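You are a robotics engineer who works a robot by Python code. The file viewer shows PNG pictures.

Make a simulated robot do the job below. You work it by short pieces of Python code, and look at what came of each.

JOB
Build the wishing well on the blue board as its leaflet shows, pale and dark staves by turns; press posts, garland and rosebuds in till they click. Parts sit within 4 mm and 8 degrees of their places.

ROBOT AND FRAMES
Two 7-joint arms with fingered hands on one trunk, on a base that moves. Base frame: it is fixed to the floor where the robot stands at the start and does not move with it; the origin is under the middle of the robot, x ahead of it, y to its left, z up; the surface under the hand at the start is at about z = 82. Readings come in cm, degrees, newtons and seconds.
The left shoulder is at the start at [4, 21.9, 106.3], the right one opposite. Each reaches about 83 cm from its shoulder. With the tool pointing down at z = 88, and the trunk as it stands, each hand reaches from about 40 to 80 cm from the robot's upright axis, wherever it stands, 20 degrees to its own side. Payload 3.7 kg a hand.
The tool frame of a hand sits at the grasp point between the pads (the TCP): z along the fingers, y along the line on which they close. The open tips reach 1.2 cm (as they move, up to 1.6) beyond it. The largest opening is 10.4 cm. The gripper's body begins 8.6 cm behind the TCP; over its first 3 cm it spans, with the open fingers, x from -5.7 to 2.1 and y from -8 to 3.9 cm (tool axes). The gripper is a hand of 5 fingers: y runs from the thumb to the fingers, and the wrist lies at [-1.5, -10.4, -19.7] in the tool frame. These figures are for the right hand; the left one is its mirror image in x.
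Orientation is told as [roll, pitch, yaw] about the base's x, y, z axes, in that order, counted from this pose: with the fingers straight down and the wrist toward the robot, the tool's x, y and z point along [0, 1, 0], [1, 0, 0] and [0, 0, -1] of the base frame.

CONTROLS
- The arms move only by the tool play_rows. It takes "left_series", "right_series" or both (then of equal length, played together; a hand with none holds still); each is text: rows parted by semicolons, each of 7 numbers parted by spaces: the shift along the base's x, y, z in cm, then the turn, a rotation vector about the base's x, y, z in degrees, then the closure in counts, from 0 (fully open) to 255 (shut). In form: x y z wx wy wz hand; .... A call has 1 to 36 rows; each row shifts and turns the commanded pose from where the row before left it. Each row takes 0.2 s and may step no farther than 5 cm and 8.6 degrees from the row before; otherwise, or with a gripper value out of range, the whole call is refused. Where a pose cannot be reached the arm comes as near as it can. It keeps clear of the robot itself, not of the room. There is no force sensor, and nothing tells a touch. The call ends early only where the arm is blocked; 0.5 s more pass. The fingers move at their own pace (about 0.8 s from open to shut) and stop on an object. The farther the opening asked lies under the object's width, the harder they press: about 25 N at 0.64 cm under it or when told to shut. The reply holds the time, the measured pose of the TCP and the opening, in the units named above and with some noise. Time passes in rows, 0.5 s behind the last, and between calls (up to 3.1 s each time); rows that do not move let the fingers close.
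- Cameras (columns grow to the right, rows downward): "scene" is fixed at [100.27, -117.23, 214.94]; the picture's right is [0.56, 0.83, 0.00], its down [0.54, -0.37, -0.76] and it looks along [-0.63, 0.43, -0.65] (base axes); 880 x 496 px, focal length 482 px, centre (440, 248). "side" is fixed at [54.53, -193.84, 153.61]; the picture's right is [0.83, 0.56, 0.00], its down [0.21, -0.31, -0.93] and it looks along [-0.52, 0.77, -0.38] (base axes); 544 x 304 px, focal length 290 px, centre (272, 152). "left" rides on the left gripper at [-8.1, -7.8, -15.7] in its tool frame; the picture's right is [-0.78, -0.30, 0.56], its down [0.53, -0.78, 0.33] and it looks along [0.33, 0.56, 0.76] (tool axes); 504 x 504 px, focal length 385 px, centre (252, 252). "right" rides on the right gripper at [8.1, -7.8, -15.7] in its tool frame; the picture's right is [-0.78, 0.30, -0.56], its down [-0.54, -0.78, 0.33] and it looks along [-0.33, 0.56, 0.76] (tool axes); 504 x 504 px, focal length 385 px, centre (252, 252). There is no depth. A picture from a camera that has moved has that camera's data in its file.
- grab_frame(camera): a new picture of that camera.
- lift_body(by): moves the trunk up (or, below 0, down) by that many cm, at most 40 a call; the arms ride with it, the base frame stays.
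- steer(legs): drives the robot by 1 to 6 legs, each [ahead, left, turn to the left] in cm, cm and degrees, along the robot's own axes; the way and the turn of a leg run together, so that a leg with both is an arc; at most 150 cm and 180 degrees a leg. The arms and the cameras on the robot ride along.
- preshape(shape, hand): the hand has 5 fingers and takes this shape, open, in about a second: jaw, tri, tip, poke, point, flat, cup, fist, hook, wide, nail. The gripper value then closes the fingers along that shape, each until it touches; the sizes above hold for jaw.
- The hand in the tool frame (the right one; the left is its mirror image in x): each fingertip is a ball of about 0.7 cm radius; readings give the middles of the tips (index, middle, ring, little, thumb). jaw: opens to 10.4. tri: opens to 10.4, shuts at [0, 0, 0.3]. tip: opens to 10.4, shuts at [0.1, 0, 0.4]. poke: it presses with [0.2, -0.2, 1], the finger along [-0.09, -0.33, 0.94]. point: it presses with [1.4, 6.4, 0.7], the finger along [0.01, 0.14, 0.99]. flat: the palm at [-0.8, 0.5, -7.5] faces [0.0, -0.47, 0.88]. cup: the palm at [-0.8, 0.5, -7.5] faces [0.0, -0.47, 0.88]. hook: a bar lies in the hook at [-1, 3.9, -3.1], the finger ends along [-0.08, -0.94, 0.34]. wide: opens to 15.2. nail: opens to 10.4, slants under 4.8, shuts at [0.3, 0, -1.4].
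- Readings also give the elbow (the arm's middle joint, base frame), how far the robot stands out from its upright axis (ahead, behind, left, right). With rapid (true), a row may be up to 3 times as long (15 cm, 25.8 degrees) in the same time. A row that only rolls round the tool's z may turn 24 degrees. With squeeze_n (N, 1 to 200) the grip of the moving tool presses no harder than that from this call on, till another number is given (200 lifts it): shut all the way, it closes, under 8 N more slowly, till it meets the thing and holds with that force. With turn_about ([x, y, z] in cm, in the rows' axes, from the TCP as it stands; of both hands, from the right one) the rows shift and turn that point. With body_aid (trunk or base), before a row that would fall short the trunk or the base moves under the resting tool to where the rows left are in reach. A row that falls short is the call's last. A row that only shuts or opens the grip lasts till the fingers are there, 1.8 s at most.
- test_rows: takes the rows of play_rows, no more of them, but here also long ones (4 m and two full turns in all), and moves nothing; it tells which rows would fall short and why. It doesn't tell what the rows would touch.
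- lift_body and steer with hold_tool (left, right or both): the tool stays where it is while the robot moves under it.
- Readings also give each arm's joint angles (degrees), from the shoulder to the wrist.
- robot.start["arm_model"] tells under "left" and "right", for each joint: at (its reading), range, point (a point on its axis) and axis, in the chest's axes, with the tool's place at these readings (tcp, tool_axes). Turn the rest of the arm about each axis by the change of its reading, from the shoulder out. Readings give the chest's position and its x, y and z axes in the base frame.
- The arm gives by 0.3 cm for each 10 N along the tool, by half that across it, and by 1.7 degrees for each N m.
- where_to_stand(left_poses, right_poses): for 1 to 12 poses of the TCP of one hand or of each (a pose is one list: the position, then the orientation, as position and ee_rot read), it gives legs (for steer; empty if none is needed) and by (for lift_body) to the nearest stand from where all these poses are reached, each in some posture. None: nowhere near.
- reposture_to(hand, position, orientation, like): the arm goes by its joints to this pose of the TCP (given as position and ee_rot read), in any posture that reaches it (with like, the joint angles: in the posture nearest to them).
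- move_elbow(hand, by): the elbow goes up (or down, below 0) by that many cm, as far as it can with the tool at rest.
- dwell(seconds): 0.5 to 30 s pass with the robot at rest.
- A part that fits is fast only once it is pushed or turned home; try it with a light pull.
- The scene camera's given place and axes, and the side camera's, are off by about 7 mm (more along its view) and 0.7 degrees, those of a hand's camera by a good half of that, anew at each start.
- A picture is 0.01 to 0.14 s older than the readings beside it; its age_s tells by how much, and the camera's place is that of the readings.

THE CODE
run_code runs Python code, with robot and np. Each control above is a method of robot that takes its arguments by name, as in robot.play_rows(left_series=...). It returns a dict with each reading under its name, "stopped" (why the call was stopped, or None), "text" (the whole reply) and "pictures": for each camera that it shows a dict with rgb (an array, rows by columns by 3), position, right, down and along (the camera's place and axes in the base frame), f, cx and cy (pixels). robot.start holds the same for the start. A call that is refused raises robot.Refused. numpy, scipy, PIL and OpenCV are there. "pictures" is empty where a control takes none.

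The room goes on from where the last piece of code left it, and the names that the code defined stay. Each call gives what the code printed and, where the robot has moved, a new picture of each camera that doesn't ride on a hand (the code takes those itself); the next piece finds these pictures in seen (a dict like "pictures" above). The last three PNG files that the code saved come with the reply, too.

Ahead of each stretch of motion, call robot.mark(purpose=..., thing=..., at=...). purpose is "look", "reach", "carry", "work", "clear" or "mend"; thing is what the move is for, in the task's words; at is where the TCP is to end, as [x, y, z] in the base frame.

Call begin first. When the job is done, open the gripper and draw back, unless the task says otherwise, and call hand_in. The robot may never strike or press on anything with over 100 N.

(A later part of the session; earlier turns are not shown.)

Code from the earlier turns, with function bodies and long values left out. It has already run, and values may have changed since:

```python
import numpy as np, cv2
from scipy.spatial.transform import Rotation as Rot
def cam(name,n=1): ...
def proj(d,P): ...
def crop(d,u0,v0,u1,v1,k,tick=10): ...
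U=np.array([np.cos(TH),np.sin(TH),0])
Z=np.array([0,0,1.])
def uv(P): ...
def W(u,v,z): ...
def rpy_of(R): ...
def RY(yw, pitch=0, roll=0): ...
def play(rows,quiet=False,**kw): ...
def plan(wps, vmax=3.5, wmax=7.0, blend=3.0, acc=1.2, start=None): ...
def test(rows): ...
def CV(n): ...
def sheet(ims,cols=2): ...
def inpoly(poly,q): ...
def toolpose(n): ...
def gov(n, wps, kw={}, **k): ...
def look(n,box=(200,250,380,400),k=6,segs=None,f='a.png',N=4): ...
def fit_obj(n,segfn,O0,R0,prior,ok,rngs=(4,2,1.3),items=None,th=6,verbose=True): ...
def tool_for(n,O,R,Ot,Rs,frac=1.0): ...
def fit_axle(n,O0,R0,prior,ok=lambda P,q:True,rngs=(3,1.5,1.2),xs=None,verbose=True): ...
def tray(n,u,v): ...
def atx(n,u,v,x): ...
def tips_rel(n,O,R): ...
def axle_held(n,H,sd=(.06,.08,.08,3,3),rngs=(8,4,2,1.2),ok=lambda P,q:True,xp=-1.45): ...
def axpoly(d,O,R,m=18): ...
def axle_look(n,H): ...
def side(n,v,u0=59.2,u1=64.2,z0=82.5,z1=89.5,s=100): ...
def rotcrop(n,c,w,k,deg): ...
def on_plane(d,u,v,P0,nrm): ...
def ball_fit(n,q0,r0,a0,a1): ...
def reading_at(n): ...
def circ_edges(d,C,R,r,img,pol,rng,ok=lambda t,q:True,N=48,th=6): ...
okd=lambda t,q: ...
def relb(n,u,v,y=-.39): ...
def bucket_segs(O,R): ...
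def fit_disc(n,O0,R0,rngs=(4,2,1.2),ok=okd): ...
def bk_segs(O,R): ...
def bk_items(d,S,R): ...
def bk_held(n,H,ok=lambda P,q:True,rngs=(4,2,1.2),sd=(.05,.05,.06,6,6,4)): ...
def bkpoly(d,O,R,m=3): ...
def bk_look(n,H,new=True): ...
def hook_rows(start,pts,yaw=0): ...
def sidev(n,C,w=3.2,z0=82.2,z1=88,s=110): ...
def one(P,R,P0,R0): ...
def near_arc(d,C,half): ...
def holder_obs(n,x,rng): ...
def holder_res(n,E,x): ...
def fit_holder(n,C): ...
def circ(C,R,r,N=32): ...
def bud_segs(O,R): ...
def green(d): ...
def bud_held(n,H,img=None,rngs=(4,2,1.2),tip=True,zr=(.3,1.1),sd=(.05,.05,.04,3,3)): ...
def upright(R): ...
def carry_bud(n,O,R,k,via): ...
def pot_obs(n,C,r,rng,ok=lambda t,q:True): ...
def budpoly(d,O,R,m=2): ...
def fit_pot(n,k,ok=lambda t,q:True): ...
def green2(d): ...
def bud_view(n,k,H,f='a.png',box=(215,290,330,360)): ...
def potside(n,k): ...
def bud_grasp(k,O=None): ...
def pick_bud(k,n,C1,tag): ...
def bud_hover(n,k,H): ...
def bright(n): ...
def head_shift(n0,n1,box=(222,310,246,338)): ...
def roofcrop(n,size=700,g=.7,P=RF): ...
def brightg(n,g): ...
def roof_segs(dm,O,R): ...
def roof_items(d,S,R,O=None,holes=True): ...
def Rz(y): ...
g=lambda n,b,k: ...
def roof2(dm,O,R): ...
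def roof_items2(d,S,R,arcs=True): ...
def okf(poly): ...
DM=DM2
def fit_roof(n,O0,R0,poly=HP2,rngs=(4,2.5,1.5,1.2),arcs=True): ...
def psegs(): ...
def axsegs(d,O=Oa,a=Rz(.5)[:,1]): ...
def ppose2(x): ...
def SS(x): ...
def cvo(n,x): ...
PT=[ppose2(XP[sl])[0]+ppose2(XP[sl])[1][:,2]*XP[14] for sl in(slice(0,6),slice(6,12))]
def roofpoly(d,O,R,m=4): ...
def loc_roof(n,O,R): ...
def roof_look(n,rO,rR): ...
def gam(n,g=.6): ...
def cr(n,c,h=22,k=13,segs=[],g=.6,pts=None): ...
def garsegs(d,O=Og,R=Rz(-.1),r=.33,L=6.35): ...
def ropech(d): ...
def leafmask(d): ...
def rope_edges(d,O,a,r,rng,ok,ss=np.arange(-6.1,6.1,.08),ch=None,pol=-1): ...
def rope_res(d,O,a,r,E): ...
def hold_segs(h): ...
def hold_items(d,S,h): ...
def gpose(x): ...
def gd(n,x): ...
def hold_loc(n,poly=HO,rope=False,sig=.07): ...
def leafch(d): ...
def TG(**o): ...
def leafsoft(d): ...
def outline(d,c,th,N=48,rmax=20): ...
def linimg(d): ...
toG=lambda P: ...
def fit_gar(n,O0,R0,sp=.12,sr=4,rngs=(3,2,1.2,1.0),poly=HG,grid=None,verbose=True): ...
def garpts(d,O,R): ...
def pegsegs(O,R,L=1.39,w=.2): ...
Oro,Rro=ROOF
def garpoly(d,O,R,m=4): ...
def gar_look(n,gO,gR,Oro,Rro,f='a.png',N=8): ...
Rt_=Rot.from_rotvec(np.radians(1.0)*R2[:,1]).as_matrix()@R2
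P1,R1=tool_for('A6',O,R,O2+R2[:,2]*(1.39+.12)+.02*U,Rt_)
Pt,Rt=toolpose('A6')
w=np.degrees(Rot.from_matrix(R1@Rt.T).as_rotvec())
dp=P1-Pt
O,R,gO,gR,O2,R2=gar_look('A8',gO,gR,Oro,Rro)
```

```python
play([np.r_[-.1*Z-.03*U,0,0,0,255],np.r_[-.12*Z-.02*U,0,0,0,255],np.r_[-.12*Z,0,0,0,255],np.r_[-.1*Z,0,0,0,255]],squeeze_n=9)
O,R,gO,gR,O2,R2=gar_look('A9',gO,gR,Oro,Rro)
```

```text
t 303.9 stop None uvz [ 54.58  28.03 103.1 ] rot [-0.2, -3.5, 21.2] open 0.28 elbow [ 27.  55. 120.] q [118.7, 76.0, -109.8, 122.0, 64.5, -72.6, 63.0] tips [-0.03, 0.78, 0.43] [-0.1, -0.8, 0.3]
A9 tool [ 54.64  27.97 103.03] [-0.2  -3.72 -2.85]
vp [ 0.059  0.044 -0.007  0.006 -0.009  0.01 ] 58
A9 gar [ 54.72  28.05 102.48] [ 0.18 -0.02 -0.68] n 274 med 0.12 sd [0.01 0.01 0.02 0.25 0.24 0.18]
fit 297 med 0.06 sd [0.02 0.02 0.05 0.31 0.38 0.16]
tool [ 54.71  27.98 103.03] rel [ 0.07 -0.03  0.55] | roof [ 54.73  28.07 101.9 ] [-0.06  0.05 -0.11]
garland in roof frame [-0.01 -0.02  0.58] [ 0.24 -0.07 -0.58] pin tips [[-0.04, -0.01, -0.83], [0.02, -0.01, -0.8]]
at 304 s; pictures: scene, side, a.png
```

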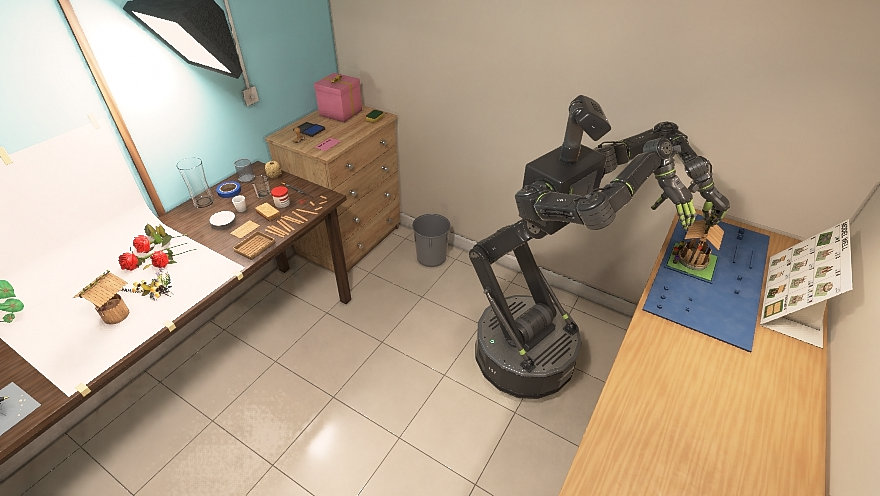

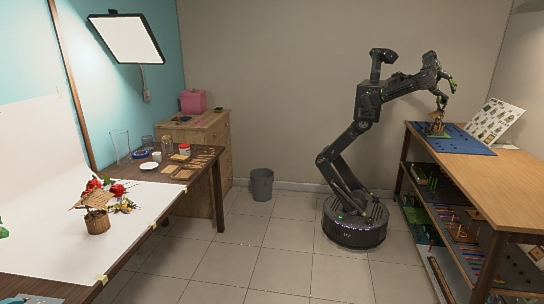

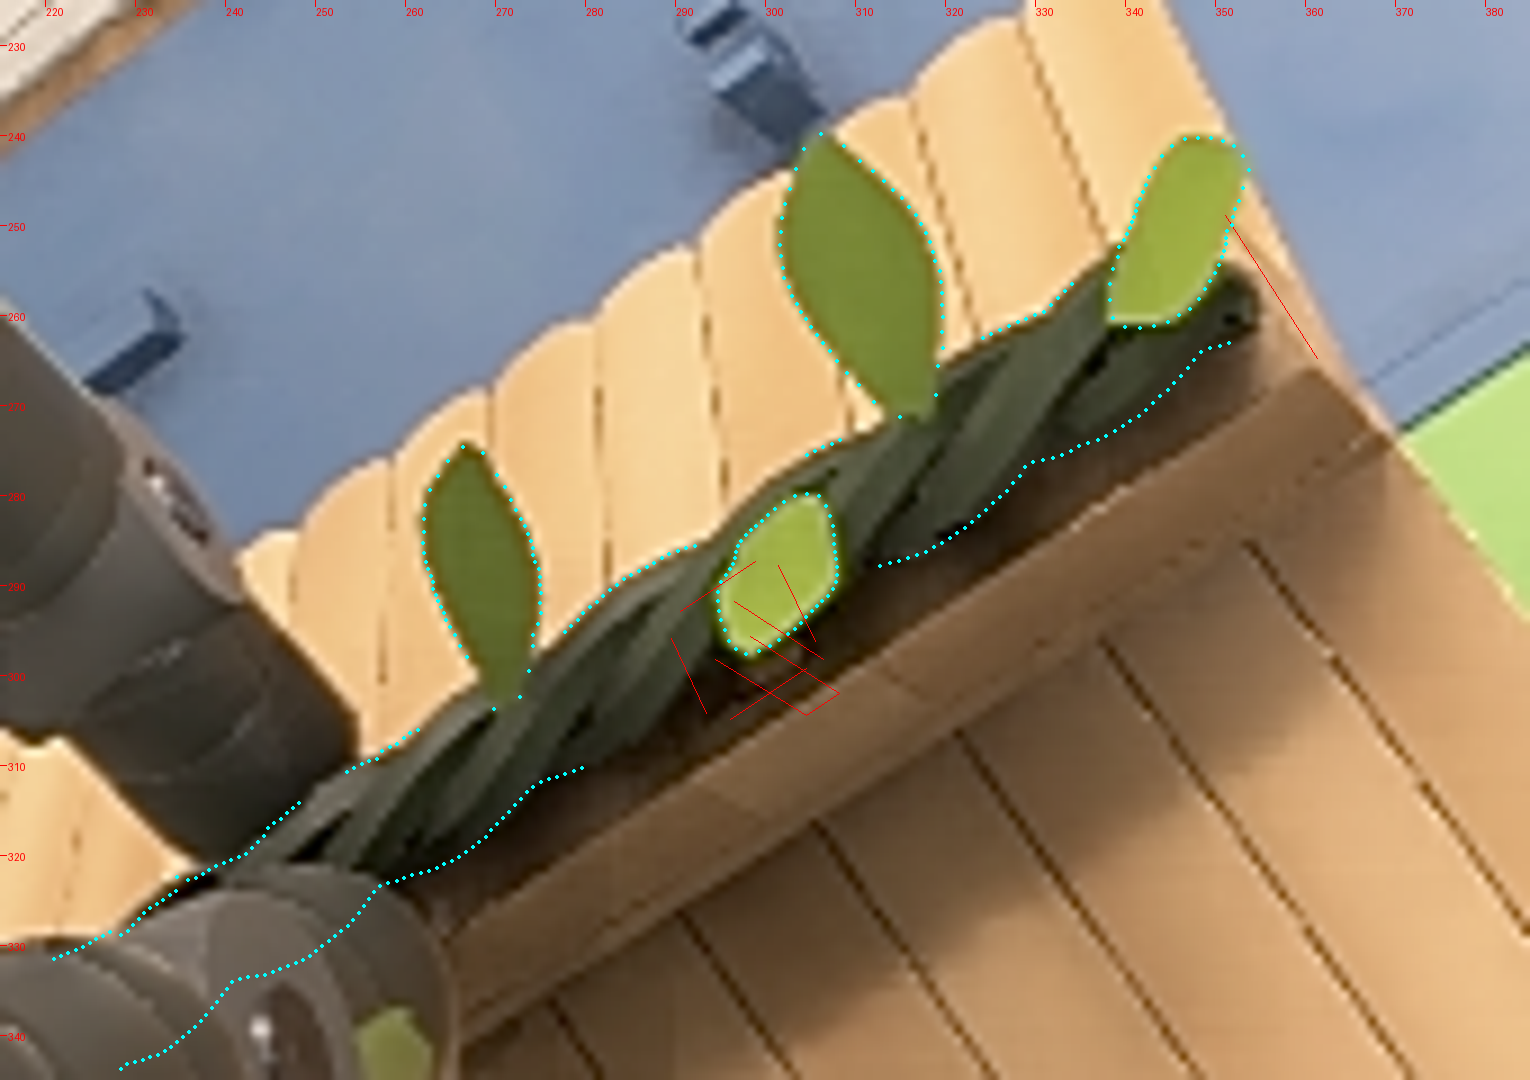

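```python
play([np.r_[.28*Z+.03*U,0,0,0,255],np.r_[.28*Z+.02*U,0,0,0,255],np.r_[.2*Z,0,0,0,255]])
O,R,gO,gR,O2,R2=gar_look('A10',gO,gR,Oro+.15*Z,Rro)
```

```text
t 305.0 stop None uvz [ 54.62  28.12 103.48] rot [-0.1, -3.4, 21.2] open 0.21 elbow [ 27.  55. 120.] q [119.1, 75.9, -109.4, 121.6, 65.4, -73.3, 62.3] tips [-0.03, 0.78, 0.43] [-0.1, -0.8, 0.3]
A10 tool [ 54.7   28.05 103.4 ] [-0.11 -3.34 -2.6 ]
vp [ 0.061  0.06  -0.022  0.009 -0.008 -0.006] 58
A10 gar [ 54.79  28.13 102.72] [-0.77  1.06 -0.76] n 267 med 0.11 sd [0.01 0.01 0.02 0.22 0.24 0.16]
fit 292 med 0.06 sd [0.02 0.02 0.05 0.31 0.39 0.17]
tool [ 54.78  28.08 103.38] rel [ 0.05 -0.03  0.66] | roof [ 54.81  28.13 102.18] [-0.81  0.81 -0.28]
garland in roof frame [-0.02 -0.01  0.55] [ 0.05  0.26 -0.47] pin tips [[-0.06, -0.01, -0.85], [-0.01, -0.01, -0.84]]
at 305 s; pictures: scene, side, a.png
```

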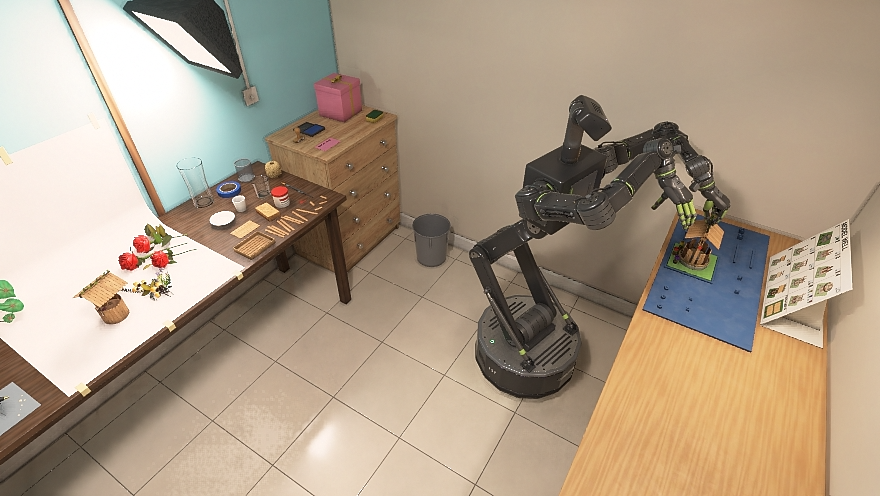

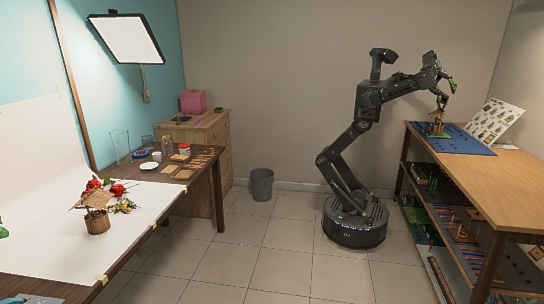

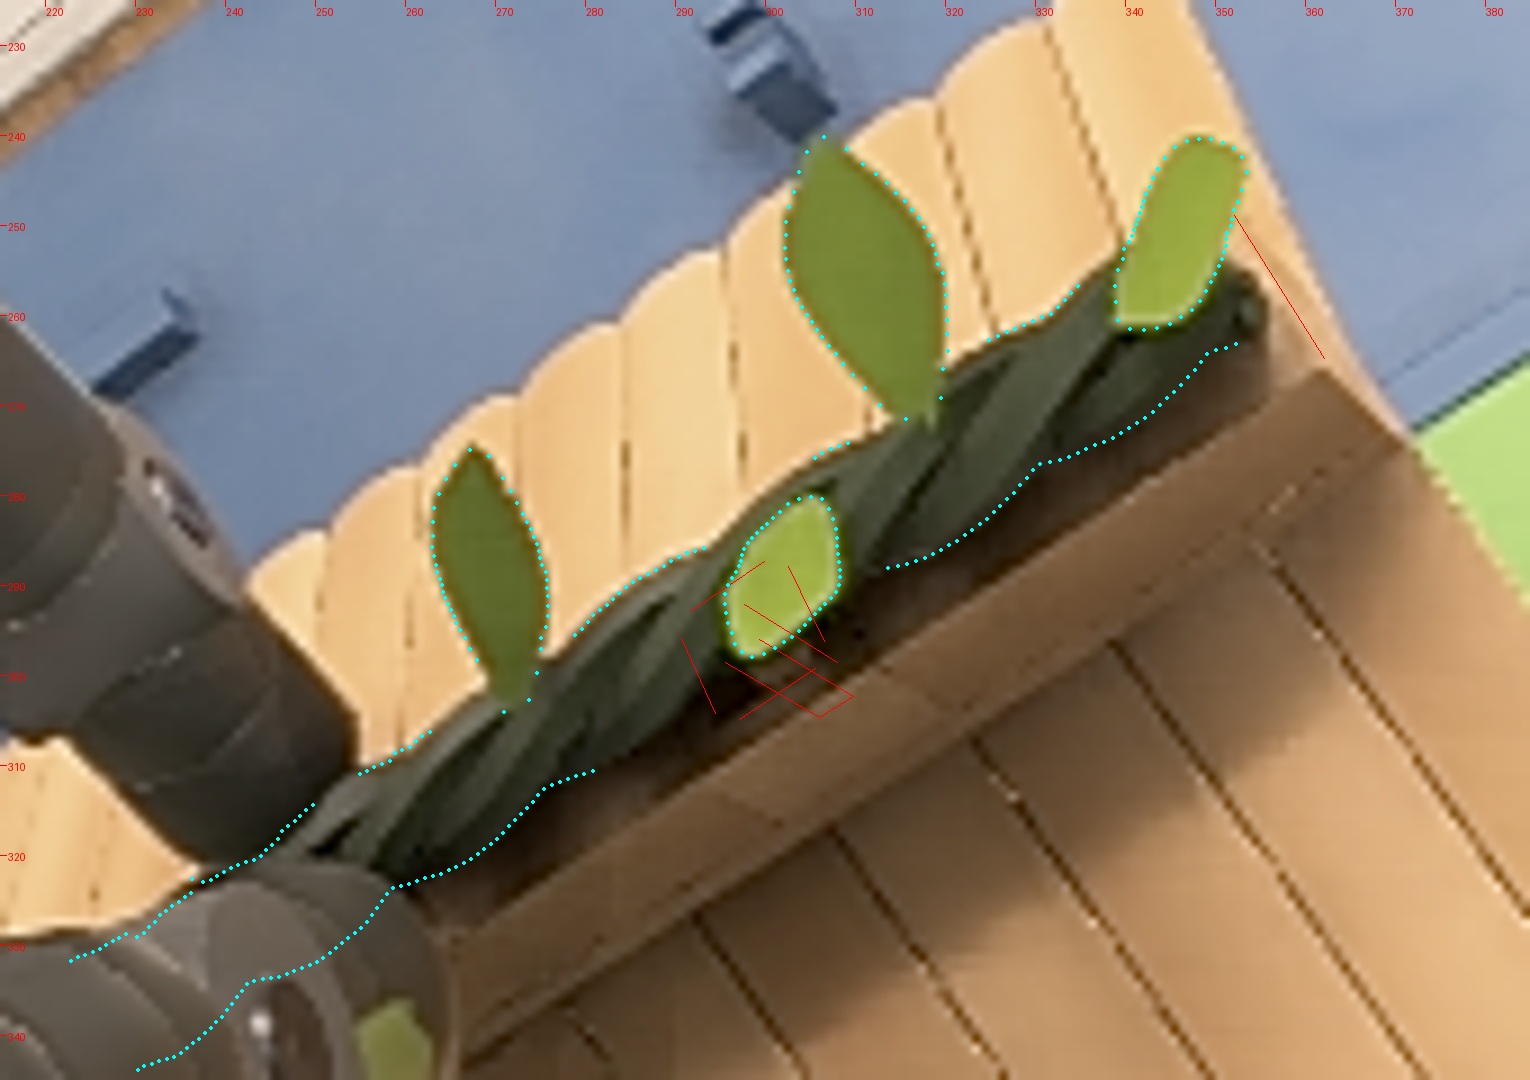

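```python
play([np.r_[-.2*Z,0,0,0,255],np.r_[-.16*Z,0,0,0,255]],quiet=True)
P0,R0c=toolpose('A10')
robot.mark(purpose='clear',thing='garland',at=[float(x) for x in W(42,30,111)])
play([np.r_[0,0,0,0,0,0,190]])
O,R,gO,gR,O2,R2=gar_look('A11',gO,gR,Oro,Rro)
for p in PT: print('post top in roof frame',(R2.T@(p-O2)).round(2))
```

```text
t 307.1 stop None uvz [ 54.76  28.12 102.97] rot [-0.1, -3.4, 21.2] open 2.78 elbow [ 27.  55. 120.] q [118.6, 76.0, -109.5, 121.8, 64.8, -72.9, 62.6] tips [-0.01, 2.09, 0.41] [0.08, -2.2, 0.33]
A11 tool [ 54.77  28.06 102.96] [-0.2  -3.44 -2.72]
vp [ 0.005  0.029  0.016  0.005 -0.    -0.   ] 57
A11 gar [ 54.73  28.08 102.43] [-0.22  0.16 -0.83] n 276 med 0.11 sd [0.01 0.01 0.02 0.22 0.23 0.15]
fit 296 med 0.07 sd [0.02 0.02 0.05 0.3  0.37 0.16]
tool [ 54.79  28.08 102.97] rel [ 0.   -0.09  0.54] | roof [ 54.75  28.1  101.88] [-0.17  0.01 -0.17]
garland in roof frame [-0.02 -0.02  0.55] [-0.05  0.14 -0.66] pin tips [[-0.06, -0.02, -0.83], [0.01, -0.02, -0.84]]
post top in roof frame [ 0.05 -4.62 -2.96]
post top in roof frame [-0.04  4.64 -2.85]
at 307 s; pictures: scene, side, a.png
```

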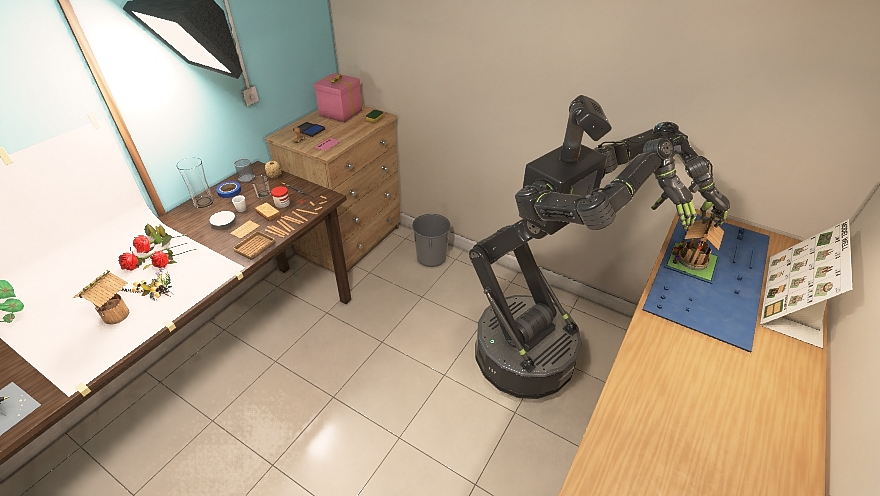

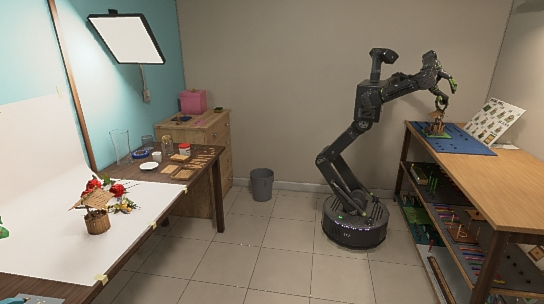

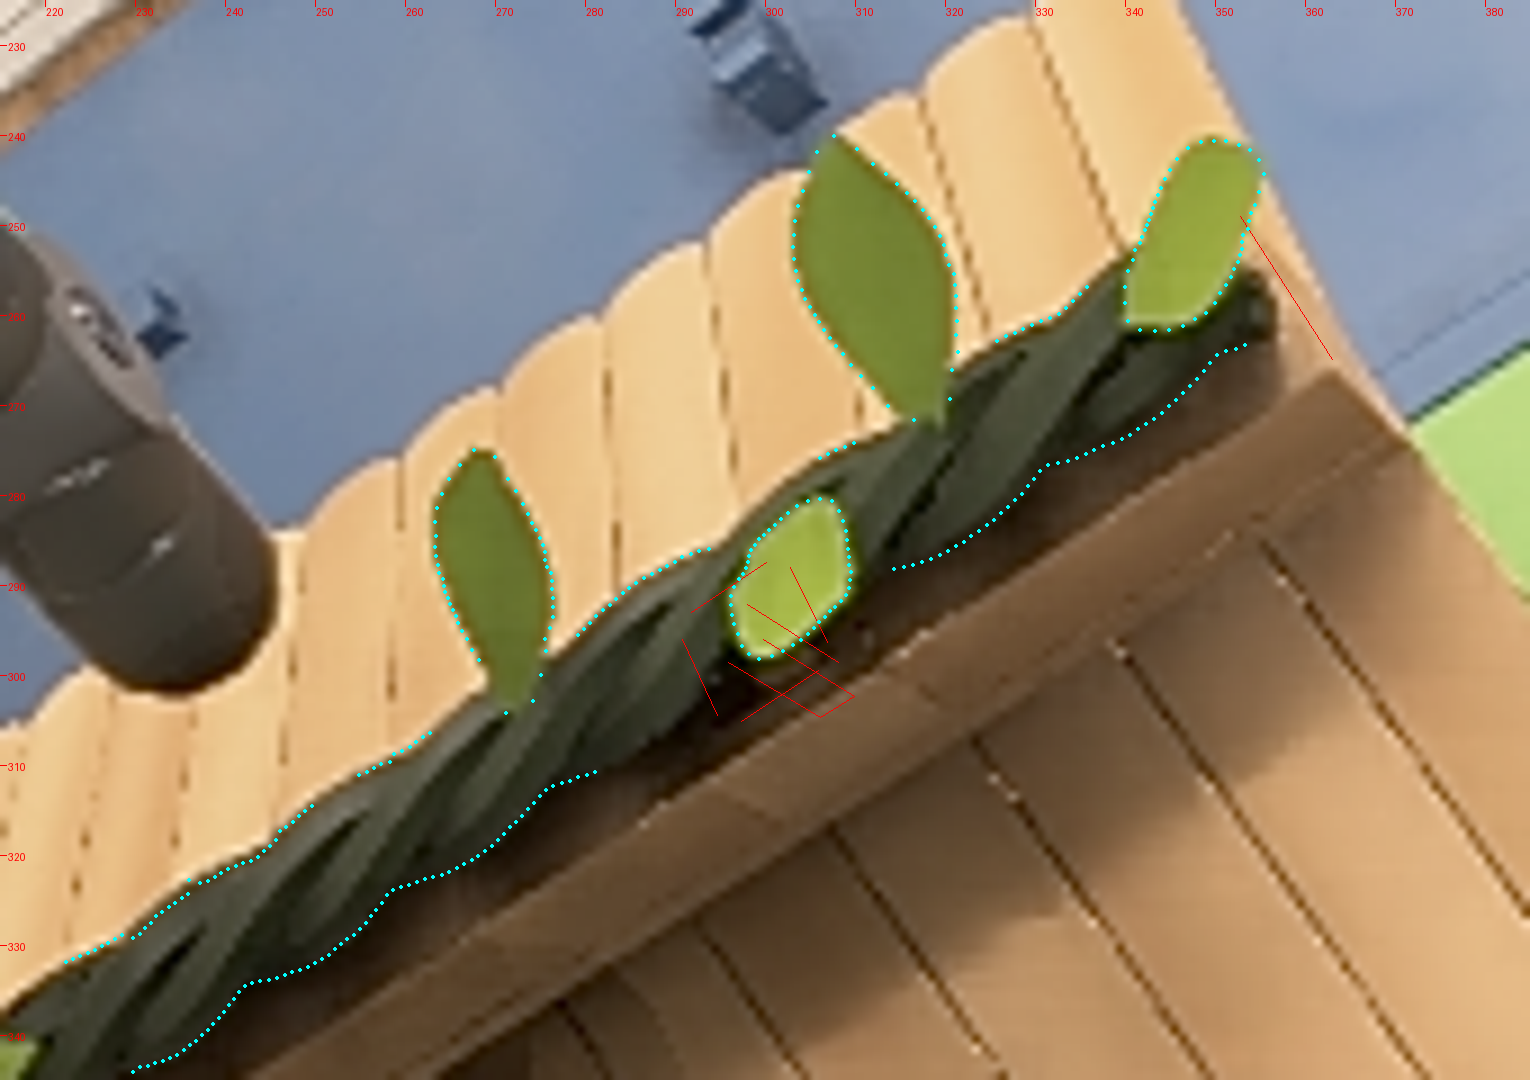

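```python
P0,R0c=toolpose('A11')
Pe=W(37,34,105);Re=RY(0,-12,0)
robot.mark(purpose='clear',thing='garland',at=[float(x) for x in Pe])
wps=[(P0+5.5*Z,None,170),(W(46,31,108.5),RY(0,-7,0),60),(Pe,Re,0)]
rows=plan(wps,start=(P0,R0c),blend=2.5);X=uv(P0)+np.cumsum([Rz(0).T@r[:3] for r in rows],0);print(np.c_[X.round(1),[int(r[6]) for r in rows]]);t=test(rows);print(t)
if t.startswith('every row'):
    play(rows)
    look('Z1',(0,0,504,504),2.2,N=8)
    crop(cam('scene',8),630,190,790,350,6).save('b.png');crop(cam('side',8),400,85,500,165,10).save('c.png')
```

```text
[[ 54.8  28.1 103.8 186. ]
 [ 54.8  28.1 105.8 179. ]
 [ 53.3  28.6 108.4 152. ]
 [ 50.   29.7 108.5 110. ]
 [ 46.7  30.8 108.4  70. ]
 [ 43.5  31.8 107.5  43. ]
 [ 40.8  32.7 106.5  25. ]
 [ 38.8  33.4 105.7  11. ]
 [ 37.5  33.8 105.2   3. ]
 [ 37.   34.  105.    0. ]]
left hand would fall short: row 7, 8, 9, 10 (row 7: joint 4 at its end (1 is at the shoulder); short by 3.3 cm and 2.0 degrees; the last pose is in reach with the trunk moved by -15.0 cm; with body_aid the robot looks for a place from which the rows are in reach)
left fingertips at the last pose, as now bent (base frame): [[21.8, 46.9, 105.1], [18.3, 46.3, 109.6], [17.3, 47.6, 110.5], [16.5, 48.6, 111.0], [18.0, 45.2, 104.3]]
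at 307 s; pictures: scene, side
```

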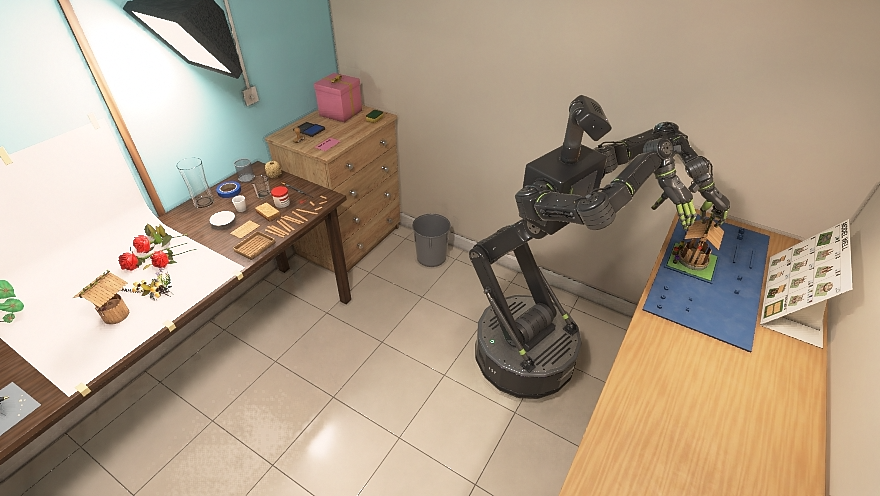

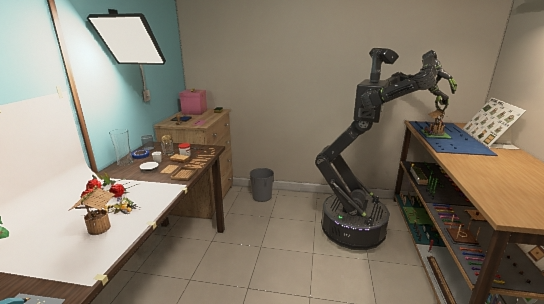

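```python
for Pe in [W(47,36,116),W(49,36,117),W(51,36,118)]:
    Re=RY(0,-3,0)
    wps=[(P0+5.5*Z,None,165),(Pe,Re,0)]
    rows=plan(wps,start=(P0,R0c),blend=2.5);t=test(rows);print(uv(Pe),t[:150])
    if t.startswith('every row'): break
if t.startswith('every row'):
    robot.mark(purpose='clear',thing='garland',at=[float(x) for x in Pe])
    play(rows)
    look('Z1',(0,0,504,504),2.2,N=8)
    crop(cam('scene',8),630,190,790,350,6).save('b.png');crop(cam('side',8),400,85,500,165,10).save('c.png')
```

```text
[ 47.  36. 116.] every row is in reach
left fingertips at the last pose, as now bent (base frame): [[30.2, 52.8, 115.7], [27.3, 52.5, 120.8], [26.4, 53.8, 121.7], [25.
t 309.4 stop None uvz [ 46.93  35.93 115.82] rot [0.2, -2.8, 23.6] open 9.73 elbow [ 22.  57. 119.] q [134.1, 86.6, -92.2, 122.6, 83.5, -98.3, 47.3] tips [0.02, 5.73, 0.26] [0.04, -6.0, 0.12]
Z1 tool [ 47.01  35.93 115.93] [ 0.22 -2.91 -0.29]
at 311 s; pictures: scene, side, a.png, b.png, c.png
```

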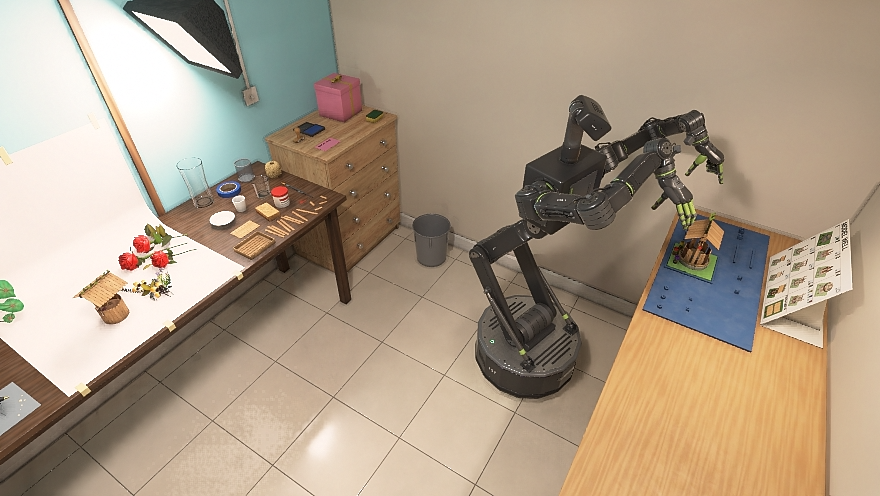

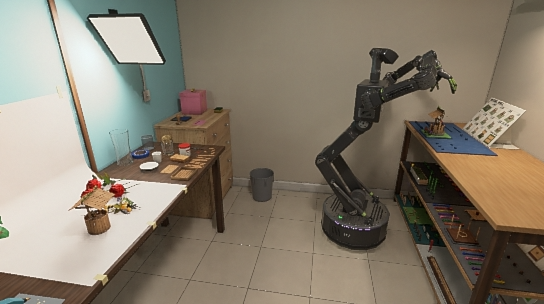

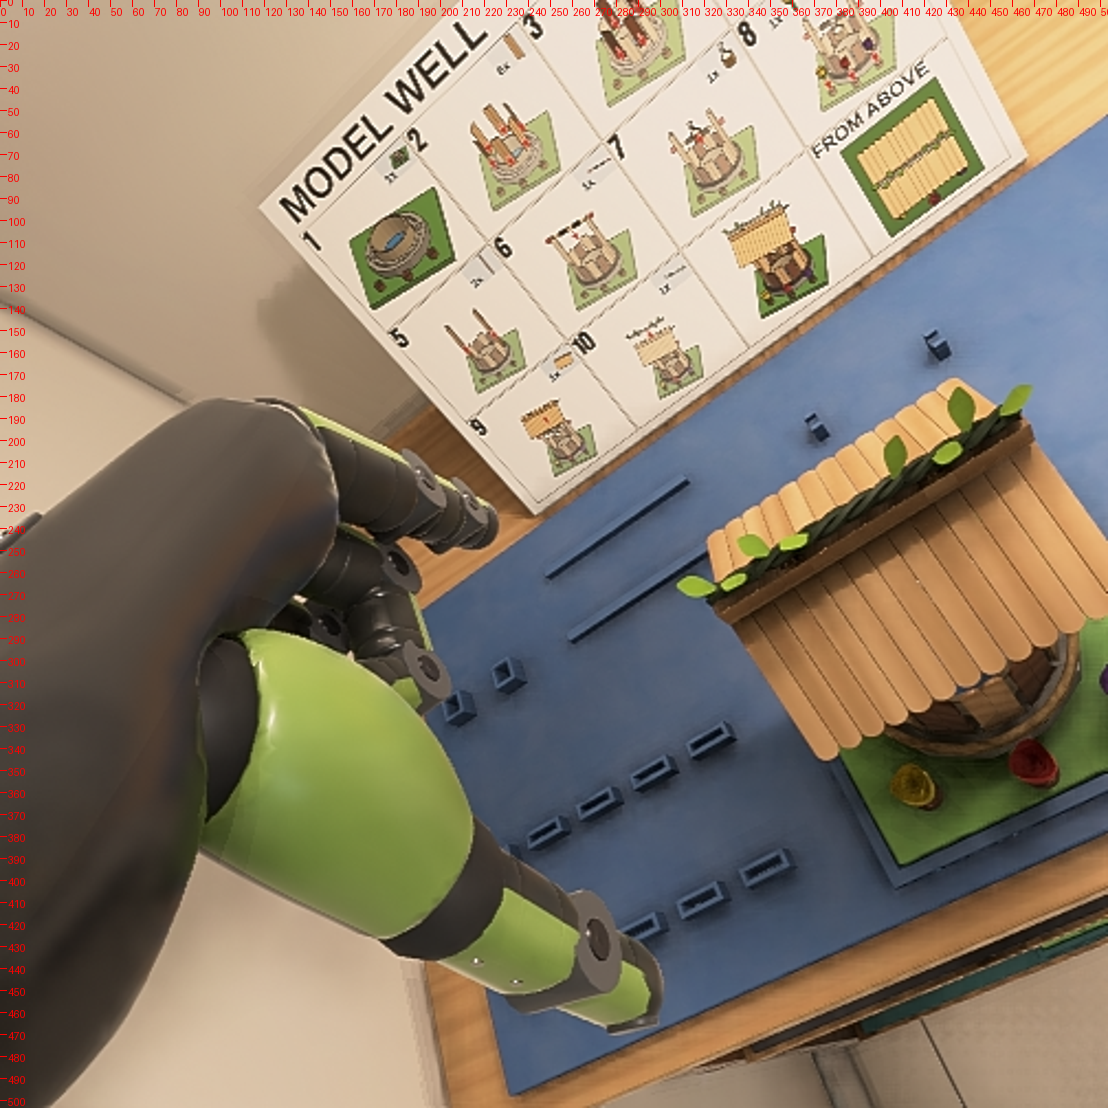

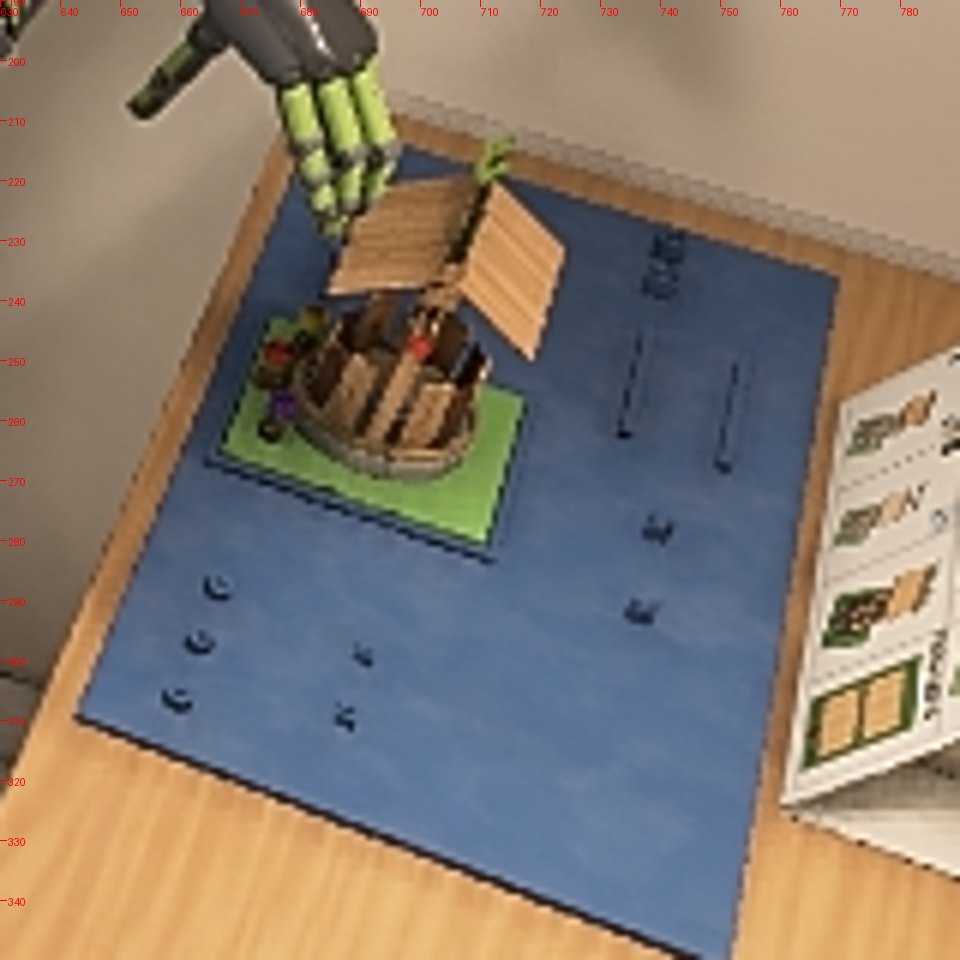

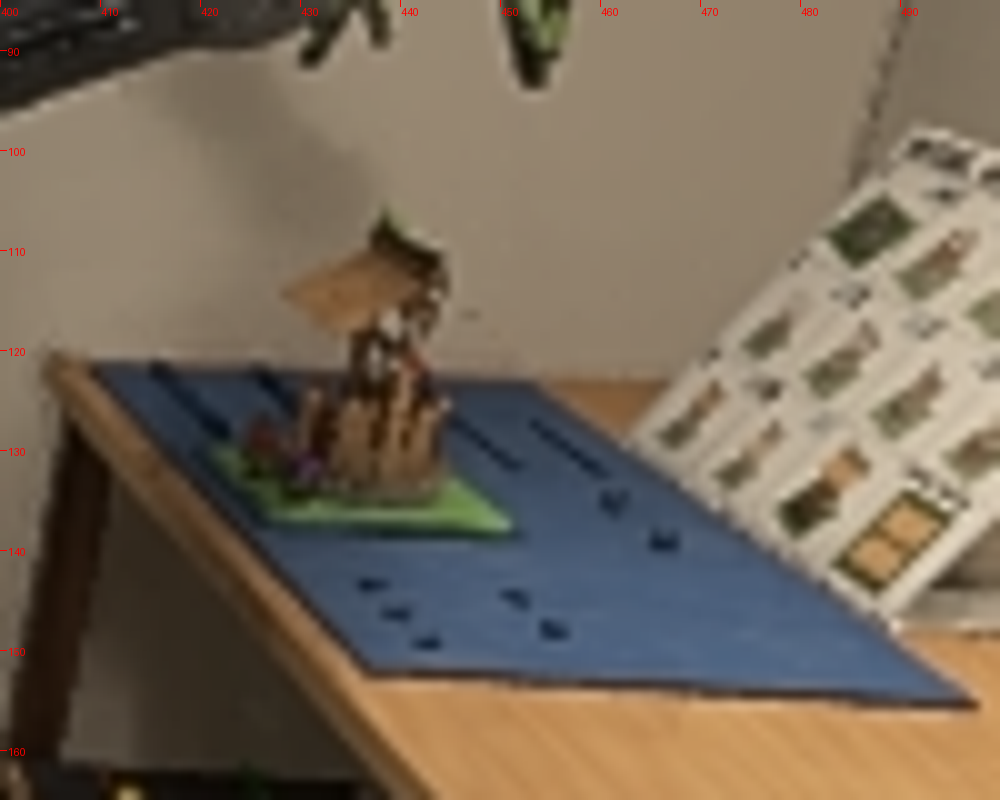

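```python
d=CV('Z1');gp=garpoly(d,O,R,3)
HZ=[(0,150),(150,170),(232,225),(230,260),(205,320),(310,440),(305,480),(100,420),(0,504)]
O3,R3,E=fit_obj('Z1',lambda O,R:roof2(DM,O,R),O2,R2,lambda O,R:np.r_[(O-O2)/.3,np.degrees(Rot.from_matrix(R@R2.T).as_rotvec())/2],lambda P,q:okf(HZ)(P,q) and not inpoly(gp,q),rngs=(3,2,1.2),items=lambda d,S,R:roof_items2(d,S,R,False))
print('roof',uv(O3).round(2),np.degrees(Rot.from_matrix(Rz(0).T@R3).as_rotvec()).round(2))
sd_=cam('side',24);sc_=cam('scene',24)
g2=lambda d:{**d,'rgb':(255*(d['rgb']/255.)**.7).astype(np.uint8)}
sheet([crop(g2(sd_),422,103,456,139,24),crop(g2(sc_),672,210,728,272,14)]).save('a.png')
for d_ in(sd_,sc_): print([proj(d_,p).round(1) for p in (W(54.83,22.34,95.05),W(54.83,28.13,95.05),W(54.83,28.13,92))])
```

```text
fit 370 med 0.05 sd [0.03 0.01 0.06 0.22 0.66 0.18]
roof [ 54.67  28.04 101.86] [-0.13 -0.57 -0.33]
[array([440.3, 121.4]), array([437.6, 119.2]), array([436.7, 123.2])]
[array([700.1, 250.4]), array([702.7, 242.1]), array([700. , 248.1])]
at 315 s; pictures: a.png
```

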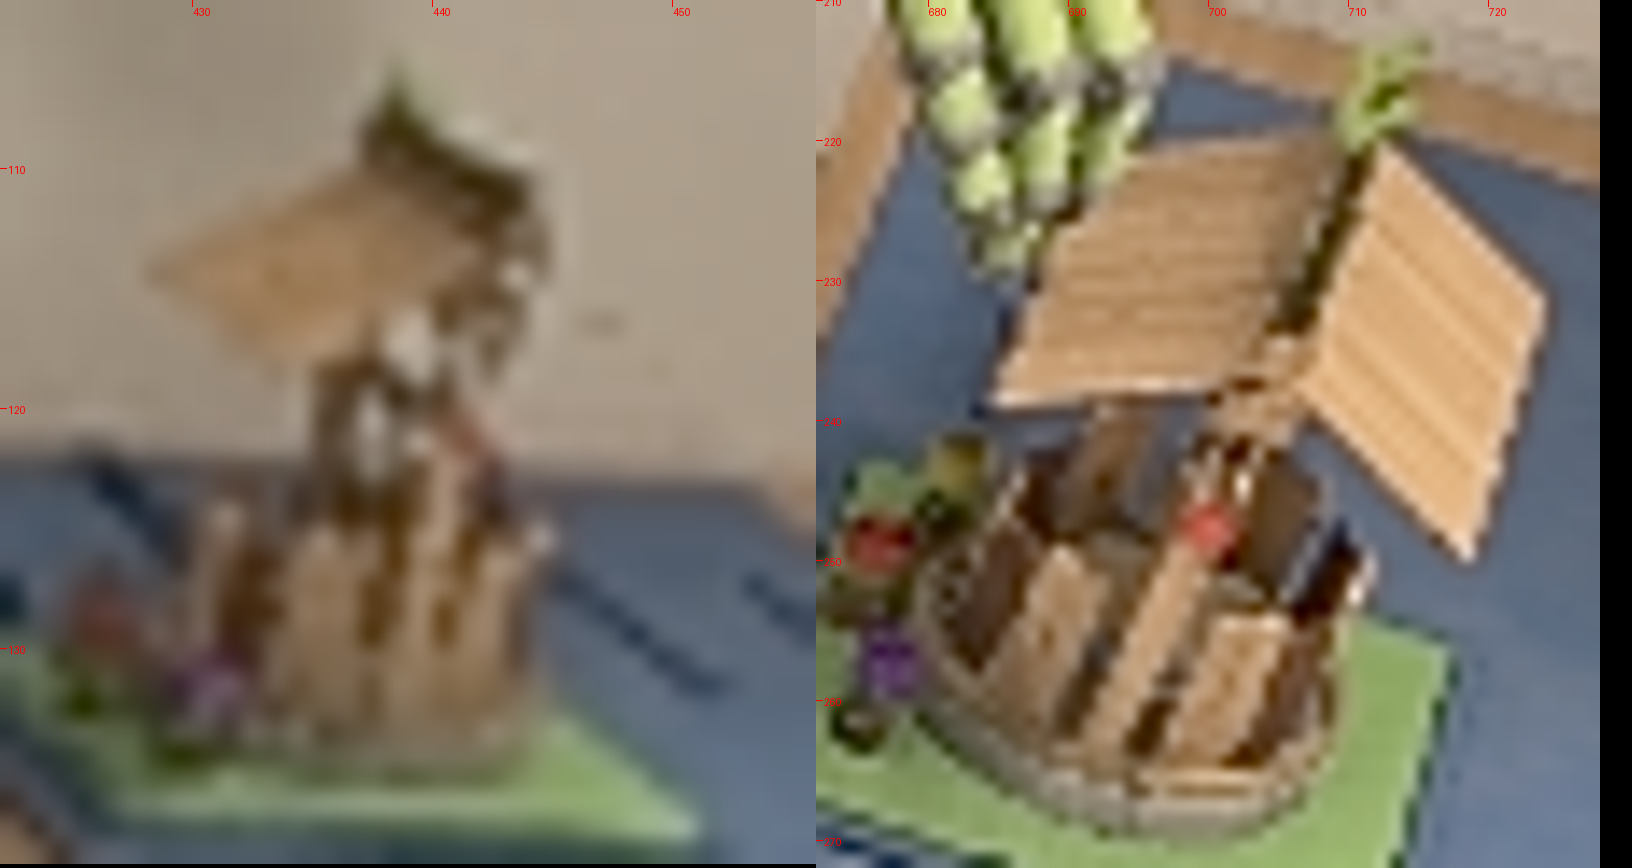

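Request:
hand_in()

```text
Handed in.
```

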